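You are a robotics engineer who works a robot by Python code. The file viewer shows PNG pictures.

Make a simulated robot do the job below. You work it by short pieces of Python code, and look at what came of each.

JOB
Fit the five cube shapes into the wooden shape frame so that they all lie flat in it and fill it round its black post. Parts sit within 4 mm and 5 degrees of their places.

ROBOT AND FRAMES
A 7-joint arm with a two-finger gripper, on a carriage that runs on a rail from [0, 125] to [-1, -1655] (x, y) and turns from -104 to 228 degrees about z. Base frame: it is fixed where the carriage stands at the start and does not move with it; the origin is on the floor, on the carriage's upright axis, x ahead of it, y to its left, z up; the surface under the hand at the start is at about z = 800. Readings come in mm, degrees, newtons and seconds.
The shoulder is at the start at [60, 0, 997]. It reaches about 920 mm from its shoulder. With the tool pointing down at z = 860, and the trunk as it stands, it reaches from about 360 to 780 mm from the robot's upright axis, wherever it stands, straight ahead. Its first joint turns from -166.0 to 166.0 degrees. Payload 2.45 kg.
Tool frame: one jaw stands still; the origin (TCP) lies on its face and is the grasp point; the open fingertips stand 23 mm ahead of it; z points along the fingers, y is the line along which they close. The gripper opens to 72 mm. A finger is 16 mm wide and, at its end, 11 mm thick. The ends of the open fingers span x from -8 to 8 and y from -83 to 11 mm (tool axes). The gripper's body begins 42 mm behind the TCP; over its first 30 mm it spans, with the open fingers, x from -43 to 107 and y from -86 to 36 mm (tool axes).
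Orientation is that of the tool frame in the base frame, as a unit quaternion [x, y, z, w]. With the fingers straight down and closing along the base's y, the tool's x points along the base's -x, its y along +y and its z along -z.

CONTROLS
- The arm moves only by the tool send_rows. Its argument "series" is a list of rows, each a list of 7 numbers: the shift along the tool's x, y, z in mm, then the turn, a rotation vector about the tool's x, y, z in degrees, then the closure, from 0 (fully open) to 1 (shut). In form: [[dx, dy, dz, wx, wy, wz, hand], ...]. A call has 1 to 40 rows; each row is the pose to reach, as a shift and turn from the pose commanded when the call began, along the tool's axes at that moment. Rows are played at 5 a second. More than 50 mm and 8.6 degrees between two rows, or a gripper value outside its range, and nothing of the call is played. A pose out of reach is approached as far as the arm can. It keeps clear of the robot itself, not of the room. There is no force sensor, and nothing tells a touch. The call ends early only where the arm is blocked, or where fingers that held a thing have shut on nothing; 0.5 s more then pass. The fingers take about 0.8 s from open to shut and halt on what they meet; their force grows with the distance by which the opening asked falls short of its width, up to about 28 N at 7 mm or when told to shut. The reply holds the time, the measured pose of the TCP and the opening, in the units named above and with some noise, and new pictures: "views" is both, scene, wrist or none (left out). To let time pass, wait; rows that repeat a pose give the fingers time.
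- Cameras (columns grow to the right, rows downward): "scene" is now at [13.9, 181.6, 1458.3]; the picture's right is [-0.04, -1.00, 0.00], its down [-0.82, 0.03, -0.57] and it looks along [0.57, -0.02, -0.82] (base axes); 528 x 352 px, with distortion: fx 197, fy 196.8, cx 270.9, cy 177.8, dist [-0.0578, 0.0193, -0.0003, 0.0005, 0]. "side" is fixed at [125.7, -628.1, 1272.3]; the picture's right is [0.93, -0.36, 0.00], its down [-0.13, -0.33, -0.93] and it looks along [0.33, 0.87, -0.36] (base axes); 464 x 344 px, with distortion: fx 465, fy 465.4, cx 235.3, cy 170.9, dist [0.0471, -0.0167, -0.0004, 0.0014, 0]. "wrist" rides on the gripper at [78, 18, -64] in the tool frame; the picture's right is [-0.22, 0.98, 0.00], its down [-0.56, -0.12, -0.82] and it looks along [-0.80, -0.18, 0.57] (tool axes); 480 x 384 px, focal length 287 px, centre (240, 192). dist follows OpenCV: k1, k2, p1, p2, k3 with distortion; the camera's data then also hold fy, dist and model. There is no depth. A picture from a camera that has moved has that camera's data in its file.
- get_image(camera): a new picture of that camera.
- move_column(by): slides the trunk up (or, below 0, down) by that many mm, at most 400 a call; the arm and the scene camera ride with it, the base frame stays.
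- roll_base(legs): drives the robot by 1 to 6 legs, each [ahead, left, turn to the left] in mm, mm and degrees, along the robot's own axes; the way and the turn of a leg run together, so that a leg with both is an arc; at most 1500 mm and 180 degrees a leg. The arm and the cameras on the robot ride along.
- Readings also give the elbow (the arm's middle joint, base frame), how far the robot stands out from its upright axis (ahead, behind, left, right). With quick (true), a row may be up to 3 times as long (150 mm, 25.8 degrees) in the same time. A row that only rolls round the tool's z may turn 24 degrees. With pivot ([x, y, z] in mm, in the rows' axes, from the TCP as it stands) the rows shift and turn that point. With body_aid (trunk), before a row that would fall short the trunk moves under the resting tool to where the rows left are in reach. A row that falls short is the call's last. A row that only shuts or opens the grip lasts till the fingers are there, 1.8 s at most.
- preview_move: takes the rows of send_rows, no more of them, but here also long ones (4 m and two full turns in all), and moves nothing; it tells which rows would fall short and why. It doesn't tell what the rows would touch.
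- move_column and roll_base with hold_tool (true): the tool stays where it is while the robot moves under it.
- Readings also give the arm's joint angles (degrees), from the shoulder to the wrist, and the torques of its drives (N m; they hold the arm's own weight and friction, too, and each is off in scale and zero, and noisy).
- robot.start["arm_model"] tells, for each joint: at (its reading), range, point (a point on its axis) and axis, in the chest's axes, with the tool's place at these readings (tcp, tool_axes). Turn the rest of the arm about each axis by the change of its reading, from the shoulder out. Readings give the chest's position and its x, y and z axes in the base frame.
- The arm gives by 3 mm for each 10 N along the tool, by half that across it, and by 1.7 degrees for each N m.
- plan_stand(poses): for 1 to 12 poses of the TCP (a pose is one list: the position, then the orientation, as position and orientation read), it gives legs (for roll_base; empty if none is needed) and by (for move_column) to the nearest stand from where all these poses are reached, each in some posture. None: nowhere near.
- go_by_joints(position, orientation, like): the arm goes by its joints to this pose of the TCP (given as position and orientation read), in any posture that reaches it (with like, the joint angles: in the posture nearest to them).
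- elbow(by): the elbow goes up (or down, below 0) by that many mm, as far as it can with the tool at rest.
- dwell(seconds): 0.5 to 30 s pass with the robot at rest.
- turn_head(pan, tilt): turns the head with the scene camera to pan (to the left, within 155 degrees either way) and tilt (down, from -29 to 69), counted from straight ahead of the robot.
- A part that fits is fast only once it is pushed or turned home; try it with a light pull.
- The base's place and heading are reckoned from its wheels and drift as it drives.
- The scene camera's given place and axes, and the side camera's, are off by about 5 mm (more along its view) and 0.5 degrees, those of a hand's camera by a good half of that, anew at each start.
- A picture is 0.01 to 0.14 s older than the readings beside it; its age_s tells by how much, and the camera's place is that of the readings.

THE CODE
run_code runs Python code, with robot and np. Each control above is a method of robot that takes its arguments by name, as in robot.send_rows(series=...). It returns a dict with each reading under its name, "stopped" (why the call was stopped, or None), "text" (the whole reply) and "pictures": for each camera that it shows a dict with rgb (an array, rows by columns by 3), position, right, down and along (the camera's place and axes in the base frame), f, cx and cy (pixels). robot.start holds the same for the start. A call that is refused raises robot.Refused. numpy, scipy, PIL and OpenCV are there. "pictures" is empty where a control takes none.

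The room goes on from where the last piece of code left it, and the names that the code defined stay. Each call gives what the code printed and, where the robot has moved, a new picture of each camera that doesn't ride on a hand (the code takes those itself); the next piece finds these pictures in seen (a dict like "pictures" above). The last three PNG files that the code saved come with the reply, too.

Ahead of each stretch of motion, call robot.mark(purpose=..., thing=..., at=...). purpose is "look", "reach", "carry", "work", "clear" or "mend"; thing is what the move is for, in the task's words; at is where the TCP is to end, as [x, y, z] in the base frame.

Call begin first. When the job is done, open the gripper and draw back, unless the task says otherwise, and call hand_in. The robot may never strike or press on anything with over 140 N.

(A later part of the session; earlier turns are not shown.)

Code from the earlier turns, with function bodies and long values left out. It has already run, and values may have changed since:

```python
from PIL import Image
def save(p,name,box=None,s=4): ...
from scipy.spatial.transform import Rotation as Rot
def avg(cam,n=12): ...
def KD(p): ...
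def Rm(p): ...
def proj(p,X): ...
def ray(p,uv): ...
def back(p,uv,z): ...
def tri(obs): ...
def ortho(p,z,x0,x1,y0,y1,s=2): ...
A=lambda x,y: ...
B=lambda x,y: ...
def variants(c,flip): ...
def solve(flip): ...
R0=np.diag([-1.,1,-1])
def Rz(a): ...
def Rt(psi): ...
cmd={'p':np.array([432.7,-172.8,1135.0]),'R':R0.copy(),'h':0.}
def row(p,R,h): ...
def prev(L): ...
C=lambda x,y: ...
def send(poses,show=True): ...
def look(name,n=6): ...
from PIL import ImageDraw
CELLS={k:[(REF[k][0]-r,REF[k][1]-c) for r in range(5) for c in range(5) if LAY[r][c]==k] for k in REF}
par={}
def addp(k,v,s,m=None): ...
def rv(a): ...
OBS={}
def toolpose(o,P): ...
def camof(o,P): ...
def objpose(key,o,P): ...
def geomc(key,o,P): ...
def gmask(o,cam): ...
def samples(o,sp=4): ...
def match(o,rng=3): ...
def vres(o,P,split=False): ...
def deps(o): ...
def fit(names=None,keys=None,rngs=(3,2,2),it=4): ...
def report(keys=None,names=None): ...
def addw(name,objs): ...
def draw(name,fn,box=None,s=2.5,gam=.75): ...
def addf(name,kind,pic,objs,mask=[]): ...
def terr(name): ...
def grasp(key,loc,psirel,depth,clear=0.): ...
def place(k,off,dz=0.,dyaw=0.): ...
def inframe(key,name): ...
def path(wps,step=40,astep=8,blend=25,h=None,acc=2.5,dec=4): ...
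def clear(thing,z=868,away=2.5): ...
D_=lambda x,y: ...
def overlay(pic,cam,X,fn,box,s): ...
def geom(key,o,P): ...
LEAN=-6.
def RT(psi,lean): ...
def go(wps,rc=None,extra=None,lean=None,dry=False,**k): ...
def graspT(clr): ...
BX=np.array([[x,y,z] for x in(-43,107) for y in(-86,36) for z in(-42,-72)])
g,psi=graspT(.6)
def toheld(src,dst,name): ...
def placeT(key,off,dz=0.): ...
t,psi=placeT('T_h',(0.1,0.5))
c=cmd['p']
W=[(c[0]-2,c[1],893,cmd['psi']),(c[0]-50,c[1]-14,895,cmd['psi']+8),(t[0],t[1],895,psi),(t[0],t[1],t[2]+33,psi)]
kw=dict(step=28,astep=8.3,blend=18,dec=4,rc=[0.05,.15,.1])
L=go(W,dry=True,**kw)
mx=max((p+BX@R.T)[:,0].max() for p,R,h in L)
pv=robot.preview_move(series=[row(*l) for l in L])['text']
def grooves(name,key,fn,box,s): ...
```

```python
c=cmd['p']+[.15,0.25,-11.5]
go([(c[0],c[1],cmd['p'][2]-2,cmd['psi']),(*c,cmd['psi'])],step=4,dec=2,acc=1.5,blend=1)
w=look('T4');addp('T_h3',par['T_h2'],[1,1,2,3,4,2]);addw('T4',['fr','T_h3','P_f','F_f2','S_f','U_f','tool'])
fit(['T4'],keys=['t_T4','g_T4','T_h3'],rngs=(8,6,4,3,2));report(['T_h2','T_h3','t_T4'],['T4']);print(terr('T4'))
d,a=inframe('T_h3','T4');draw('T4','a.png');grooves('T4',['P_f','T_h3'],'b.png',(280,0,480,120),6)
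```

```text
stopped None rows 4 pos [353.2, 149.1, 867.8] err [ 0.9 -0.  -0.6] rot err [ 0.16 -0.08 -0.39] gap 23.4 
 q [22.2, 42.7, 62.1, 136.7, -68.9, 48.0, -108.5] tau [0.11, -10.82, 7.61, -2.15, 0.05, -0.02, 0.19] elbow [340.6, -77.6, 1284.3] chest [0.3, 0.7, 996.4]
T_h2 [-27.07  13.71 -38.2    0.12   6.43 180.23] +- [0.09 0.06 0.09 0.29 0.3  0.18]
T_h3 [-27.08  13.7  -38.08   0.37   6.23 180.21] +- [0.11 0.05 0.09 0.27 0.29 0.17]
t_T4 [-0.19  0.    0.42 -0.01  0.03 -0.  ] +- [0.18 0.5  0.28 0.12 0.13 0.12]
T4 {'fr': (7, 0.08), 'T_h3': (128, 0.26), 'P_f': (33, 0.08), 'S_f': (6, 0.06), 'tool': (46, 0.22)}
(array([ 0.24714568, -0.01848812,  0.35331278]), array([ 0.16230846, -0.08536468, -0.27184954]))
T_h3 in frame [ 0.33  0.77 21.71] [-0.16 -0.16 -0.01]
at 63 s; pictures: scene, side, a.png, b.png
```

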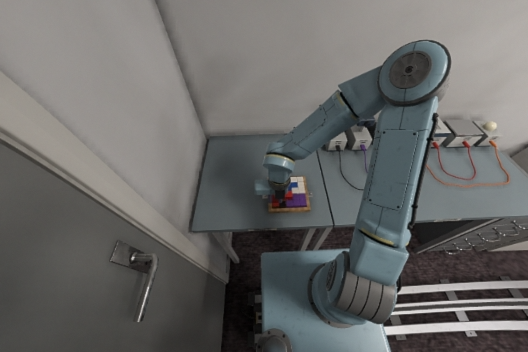

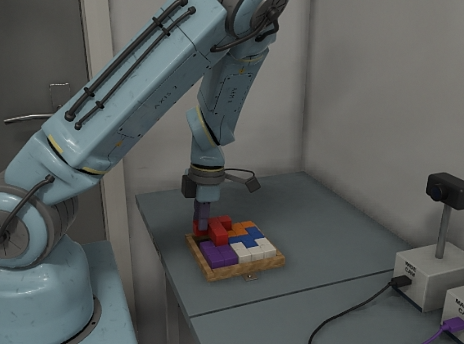

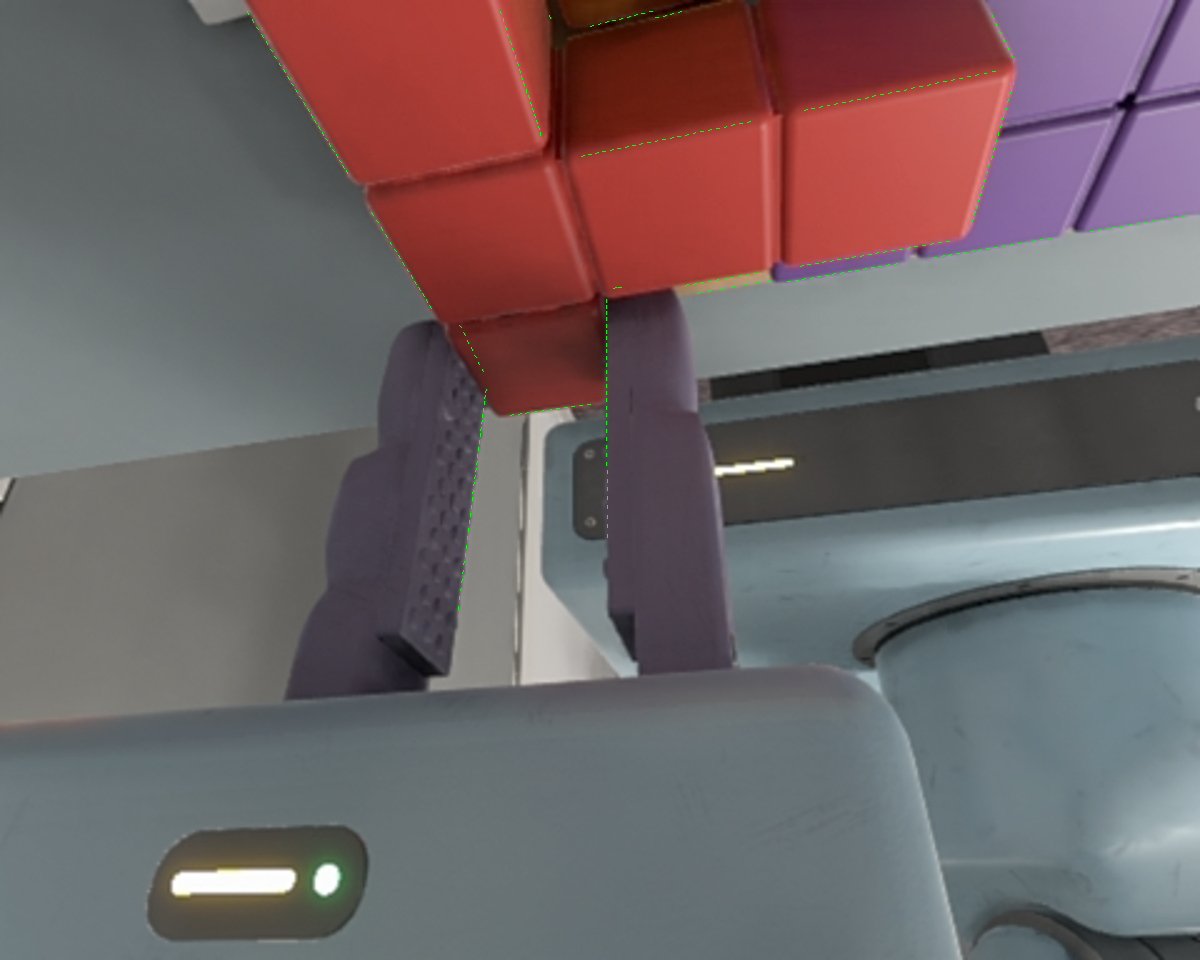

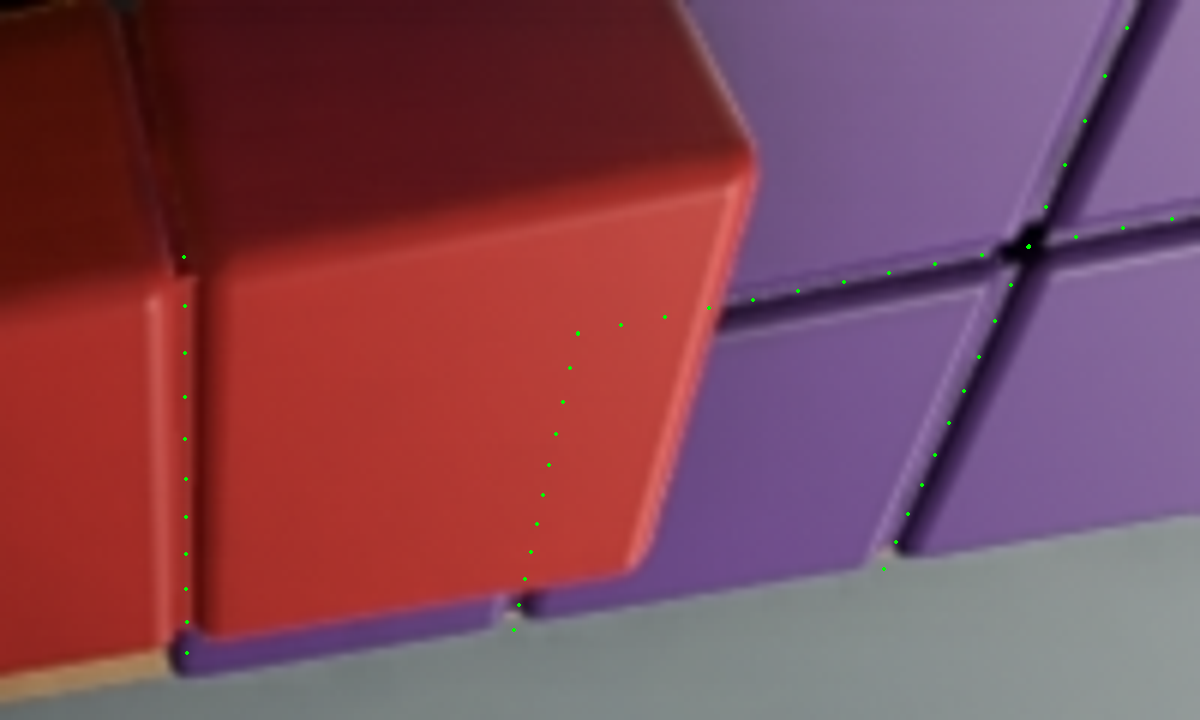

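```python
c=cmd['p'].copy()
go([(*(c+[0,-.2,-8]),cmd['psi']),(*(c+[-.1,-.5,-12]),cmd['psi']),(*(c+[-.1,-.5,-21.3]),cmd['psi'])],step=4.5,dec=2.5,acc=1.5,blend=2)
w=look('T5');addp('T_h4',par['T_h2'],[1,1,2,3,4,2]);addw('T5',['fr','T_h4','P_f','F_f2','S_f','U_f','tool'])
fit(['T5'],keys=['t_T5','g_T5','T_h4'],rngs=(6,4,3,2));report(['T_h2','T_h4','t_T5'],['T5']);print(terr('T5'))
d,a=inframe('T_h4','T5');draw('T5','a.png')
```

```text
stopped None rows 7 pos [352.2, 148.5, 846.3] err [ 0.  -0.1 -0.8] rot err [ 0.16 -0.08 -0.39] gap 23.4 
 q [19.4, 44.7, 58.1, 137.1, -72.8, 45.3, -104.2] tau [-0.41, -10.54, 7.05, -1.9, 0.02, -0.03, 0.19] elbow [353.1, -69.6, 1270.2] chest [0.3, 0.7, 996.4]
T_h2 [-27.07  13.71 -38.2    0.12   6.43 180.23] +- [0.09 0.06 0.09 0.29 0.3  0.18]
T_h4 [-27.54  13.56 -37.59   0.54   5.69 179.68] +- [0.1  0.05 0.08 0.26 0.25 0.17]
t_T5 [ 0.04  0.42  0.46 -0.05  0.08 -0.01] +- [0.08 0.06 0.08 0.07 0.08 0.07]
T5 {'fr': (32, 0.17), 'T_h4': (125, 0.15), 'P_f': (80, 0.37), 'F_f2': (28, 0.17), 'S_f': (35, 0.11), 'U_f': (11, 0.23), 'tool': (46, 0.22)}
(array([0.39771782, 0.04059493, 0.40743939]), array([ 0.1505208 ,  0.01065187, -0.28370566]))
T_h4 in frame [0.81 0.45 0.86] [-0.34  0.48 -0.54]
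at 64 s; pictures: scene, side, a.png
```

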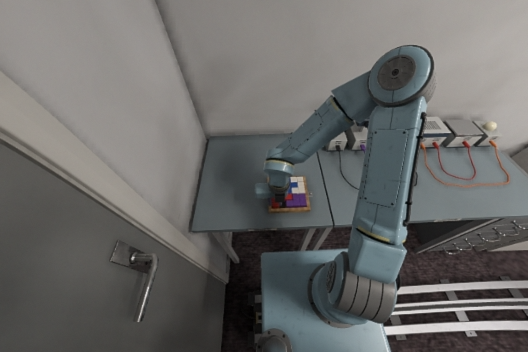

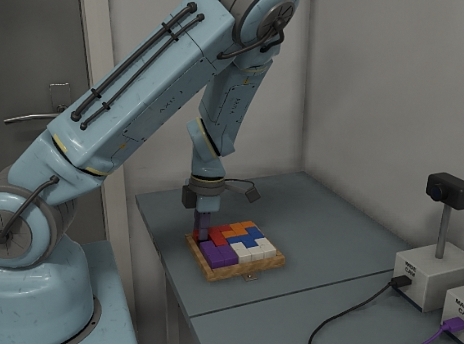

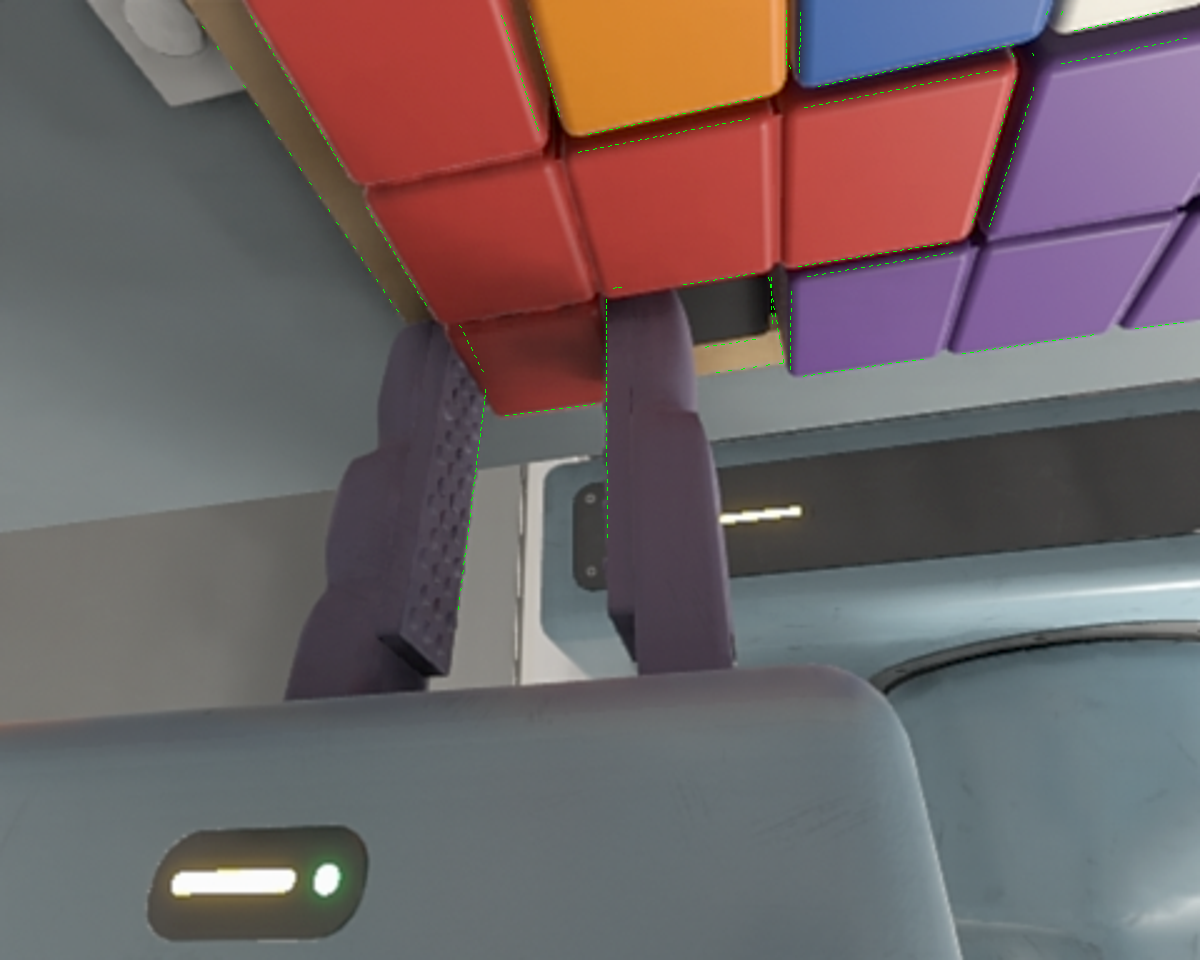

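```python
robot.mark(purpose='clear',thing='red T cube shape',at=[510,135,960])
c=cmd['p'].copy();R=cmd['R'];hh=1-38/72
send([(c+[0,0,-.4],R,hh),(c+[0,-2,1.5],R,hh),(c+[0,-3,11],R,hh),(c+[1,-3,24],R,hh)])
c=cmd['p']
go([(c[0]+8,c[1],905,cmd['psi']),(510,135,960,cmd['psi'])],step=35,blend=25,acc=2,dec=4,h=0.)
w=look('E')
for k,s in[('P','P_f'),('U','U_f'),('F','F_f2'),('S','S_f')]: addp(k+'_fe',[*par[s],0,0,0],[3,3,3,3,3,3])
addp('T_fe',[.4,.8,0,0,0,0],[3,3,3,3,3,3]);ks=[k+'_fe' for k in 'PUFST']
addw('E',['fr','tool']+ks);addf('sdE','side',avg('side',10),['fr']+ks);addf('scE','scene',avg('scene',10),['fr']+ks)
fit(['E'],keys=['t_E','g_E'],rngs=(6,4,3));fit(['scE'],keys=['scene'],rngs=(2,2));fit(['E','sdE','scE'],keys=['t_E']+ks,rngs=(3,2,2));report(ks,['E','sdE','scE'])
save(w,'a.png',None,2.5);save(OBS['sdE']['pic'],'b.png',(175,200,300,290),9);save(OBS['scE']['pic'],'c.png',(250,160,330,225),12)
```

```text
stopped None rows 4 pos [353.2, 145.8, 871.0] err [ 0.   0.2 -0.1] rot err [ 0.2  -0.08  0.3 ] gap 38.4 
 q [23.0, 42.1, 62.3, 136.7, -68.1, 48.1, -110.2] tau [-0.72, -9.77, 6.79, -2.6, 0.12, 0.1, 0.13] elbow [336.3, -78.9, 1285.3] chest [0.1, 0.6, 996.4]
stopped None rows 9 pos [509.8, 134.5, 959.0] err [-0.2 -0.5 -1. ] rot err [ 0.28  0.04 -0.28] gap 72.3 
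 q [25.8, 44.6, 63.9, 105.3, -61.7, 75.7, -147.2] tau [0.53, -13.14, 9.27, -3.89, 0.11, 0.05, 0.19] elbow [342.6, -100.4, 1274.2] chest [-1.0, 0.0, 996.6]
P_fe [-1.11 -0.26 -0.07 -0.55  0.19  0.35] +- [1.05 0.44 1.09 1.19 0.92 2.18]
U_fe [ 0.55 -1.65  0.09 -1.03 -0.72 -0.14] +- [1.24 0.81 0.62 1.28 1.73 1.38]
F_fe [ 0.94 -1.12 -0.24  0.07 -0.33  0.22] +- [2.11 3.   2.07 2.08 2.54 1.07]
S_fe [ 1.05 -0.59  0.23  0.32  1.71  0.64] +- [0.82 0.62 0.7  0.68 1.76 1.15]
T_fe [-0.49  0.73  0.05 -0.25 -0.31 -0.29] +- [2.29 0.99 1.15 1.5  2.38 1.69]
E {'fr': (144, 0.09), 'tool': (54, 0.1), 'P_fe': (19, 0.04), 'U_fe': (31, 0.03), 'F_fe': (15, 0.11), 'S_fe': (21, 0.11), 'T_fe': (8, 0.13)}
sdE {'fr': (102, 0.17), 'P_fe': (16, 0.28), 'U_fe': (11, 0.12), 'S_fe': (7, 0.06), 'T_fe': (15, 0.13)}
scE {'fr': (29, 0.39), 'P_fe': (7, 0.06), 'U_fe': (6, 0.09)}
at 68 s; pictures: scene, side, a.png, b.png, c.png
```

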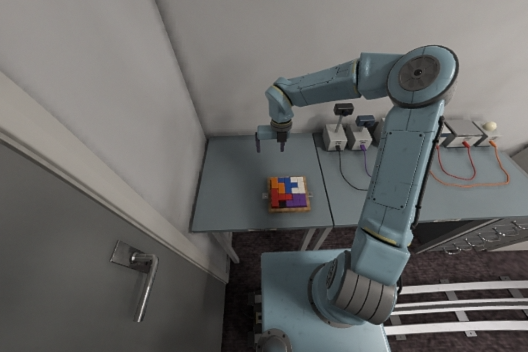

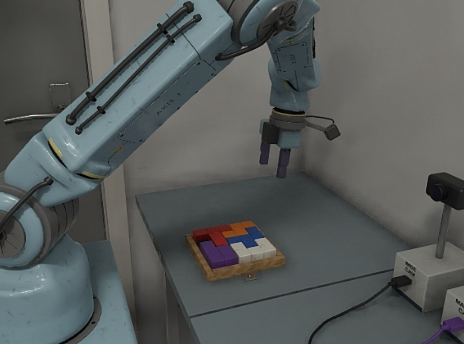

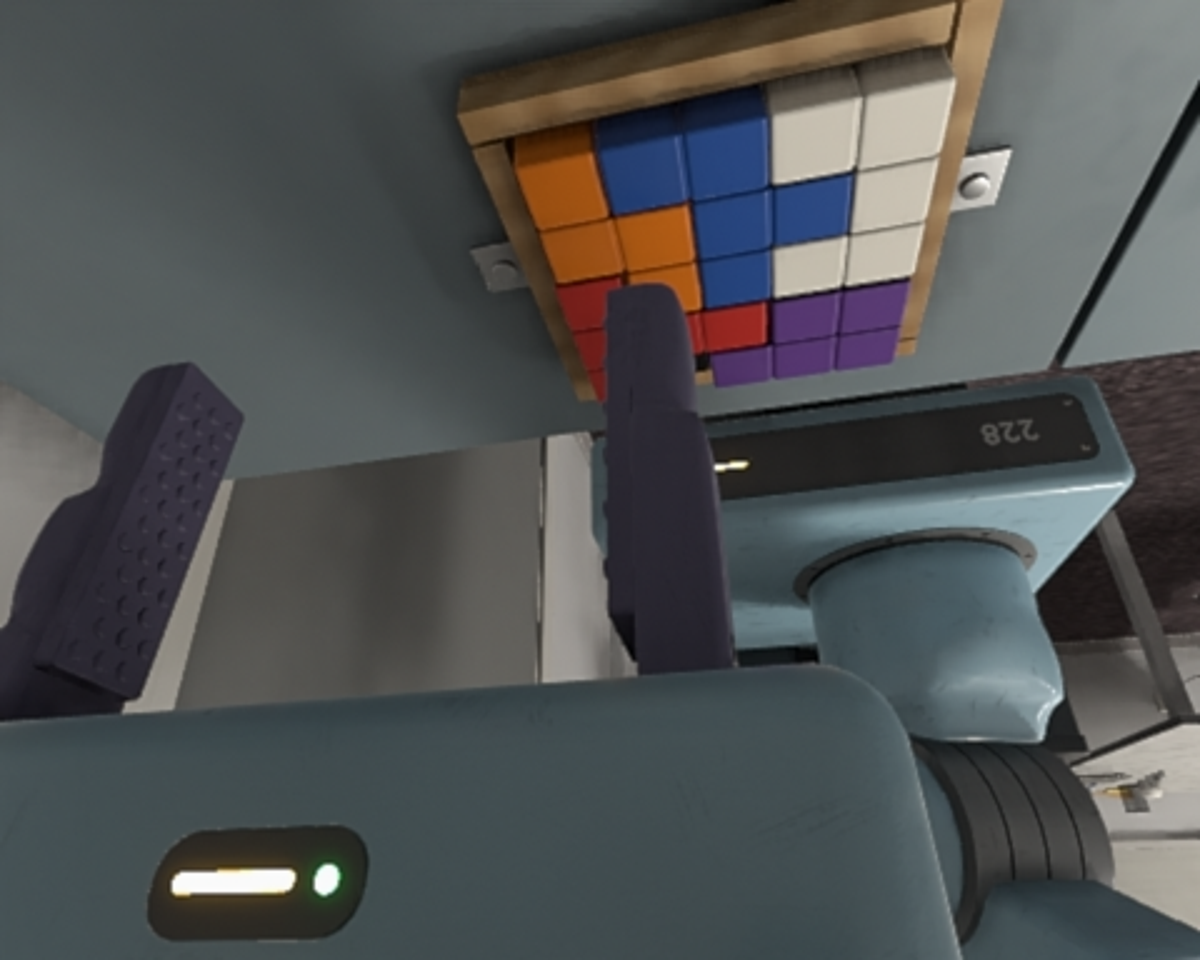

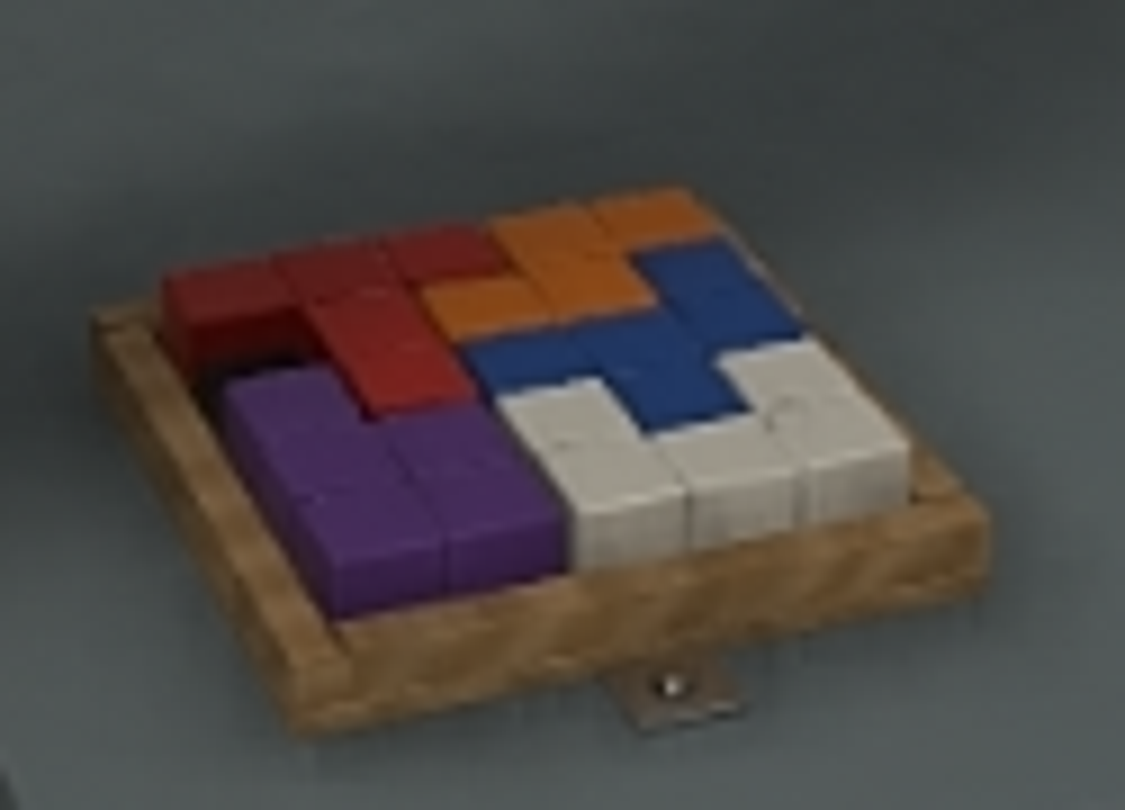

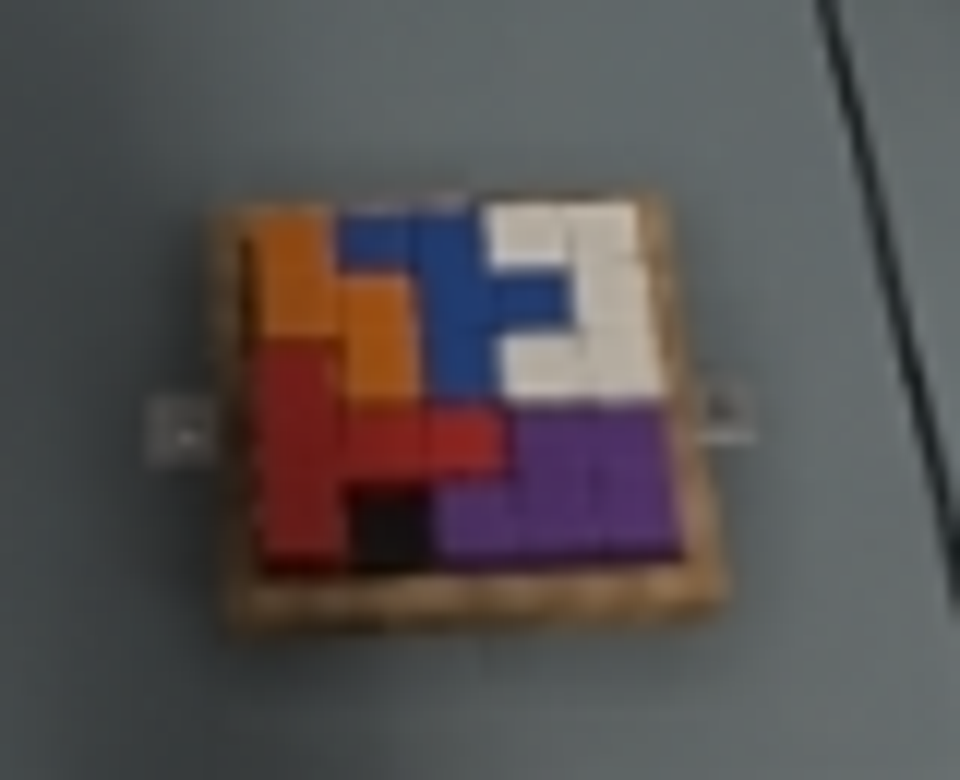

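Request:
hand_in()

```text
Handed in.
```

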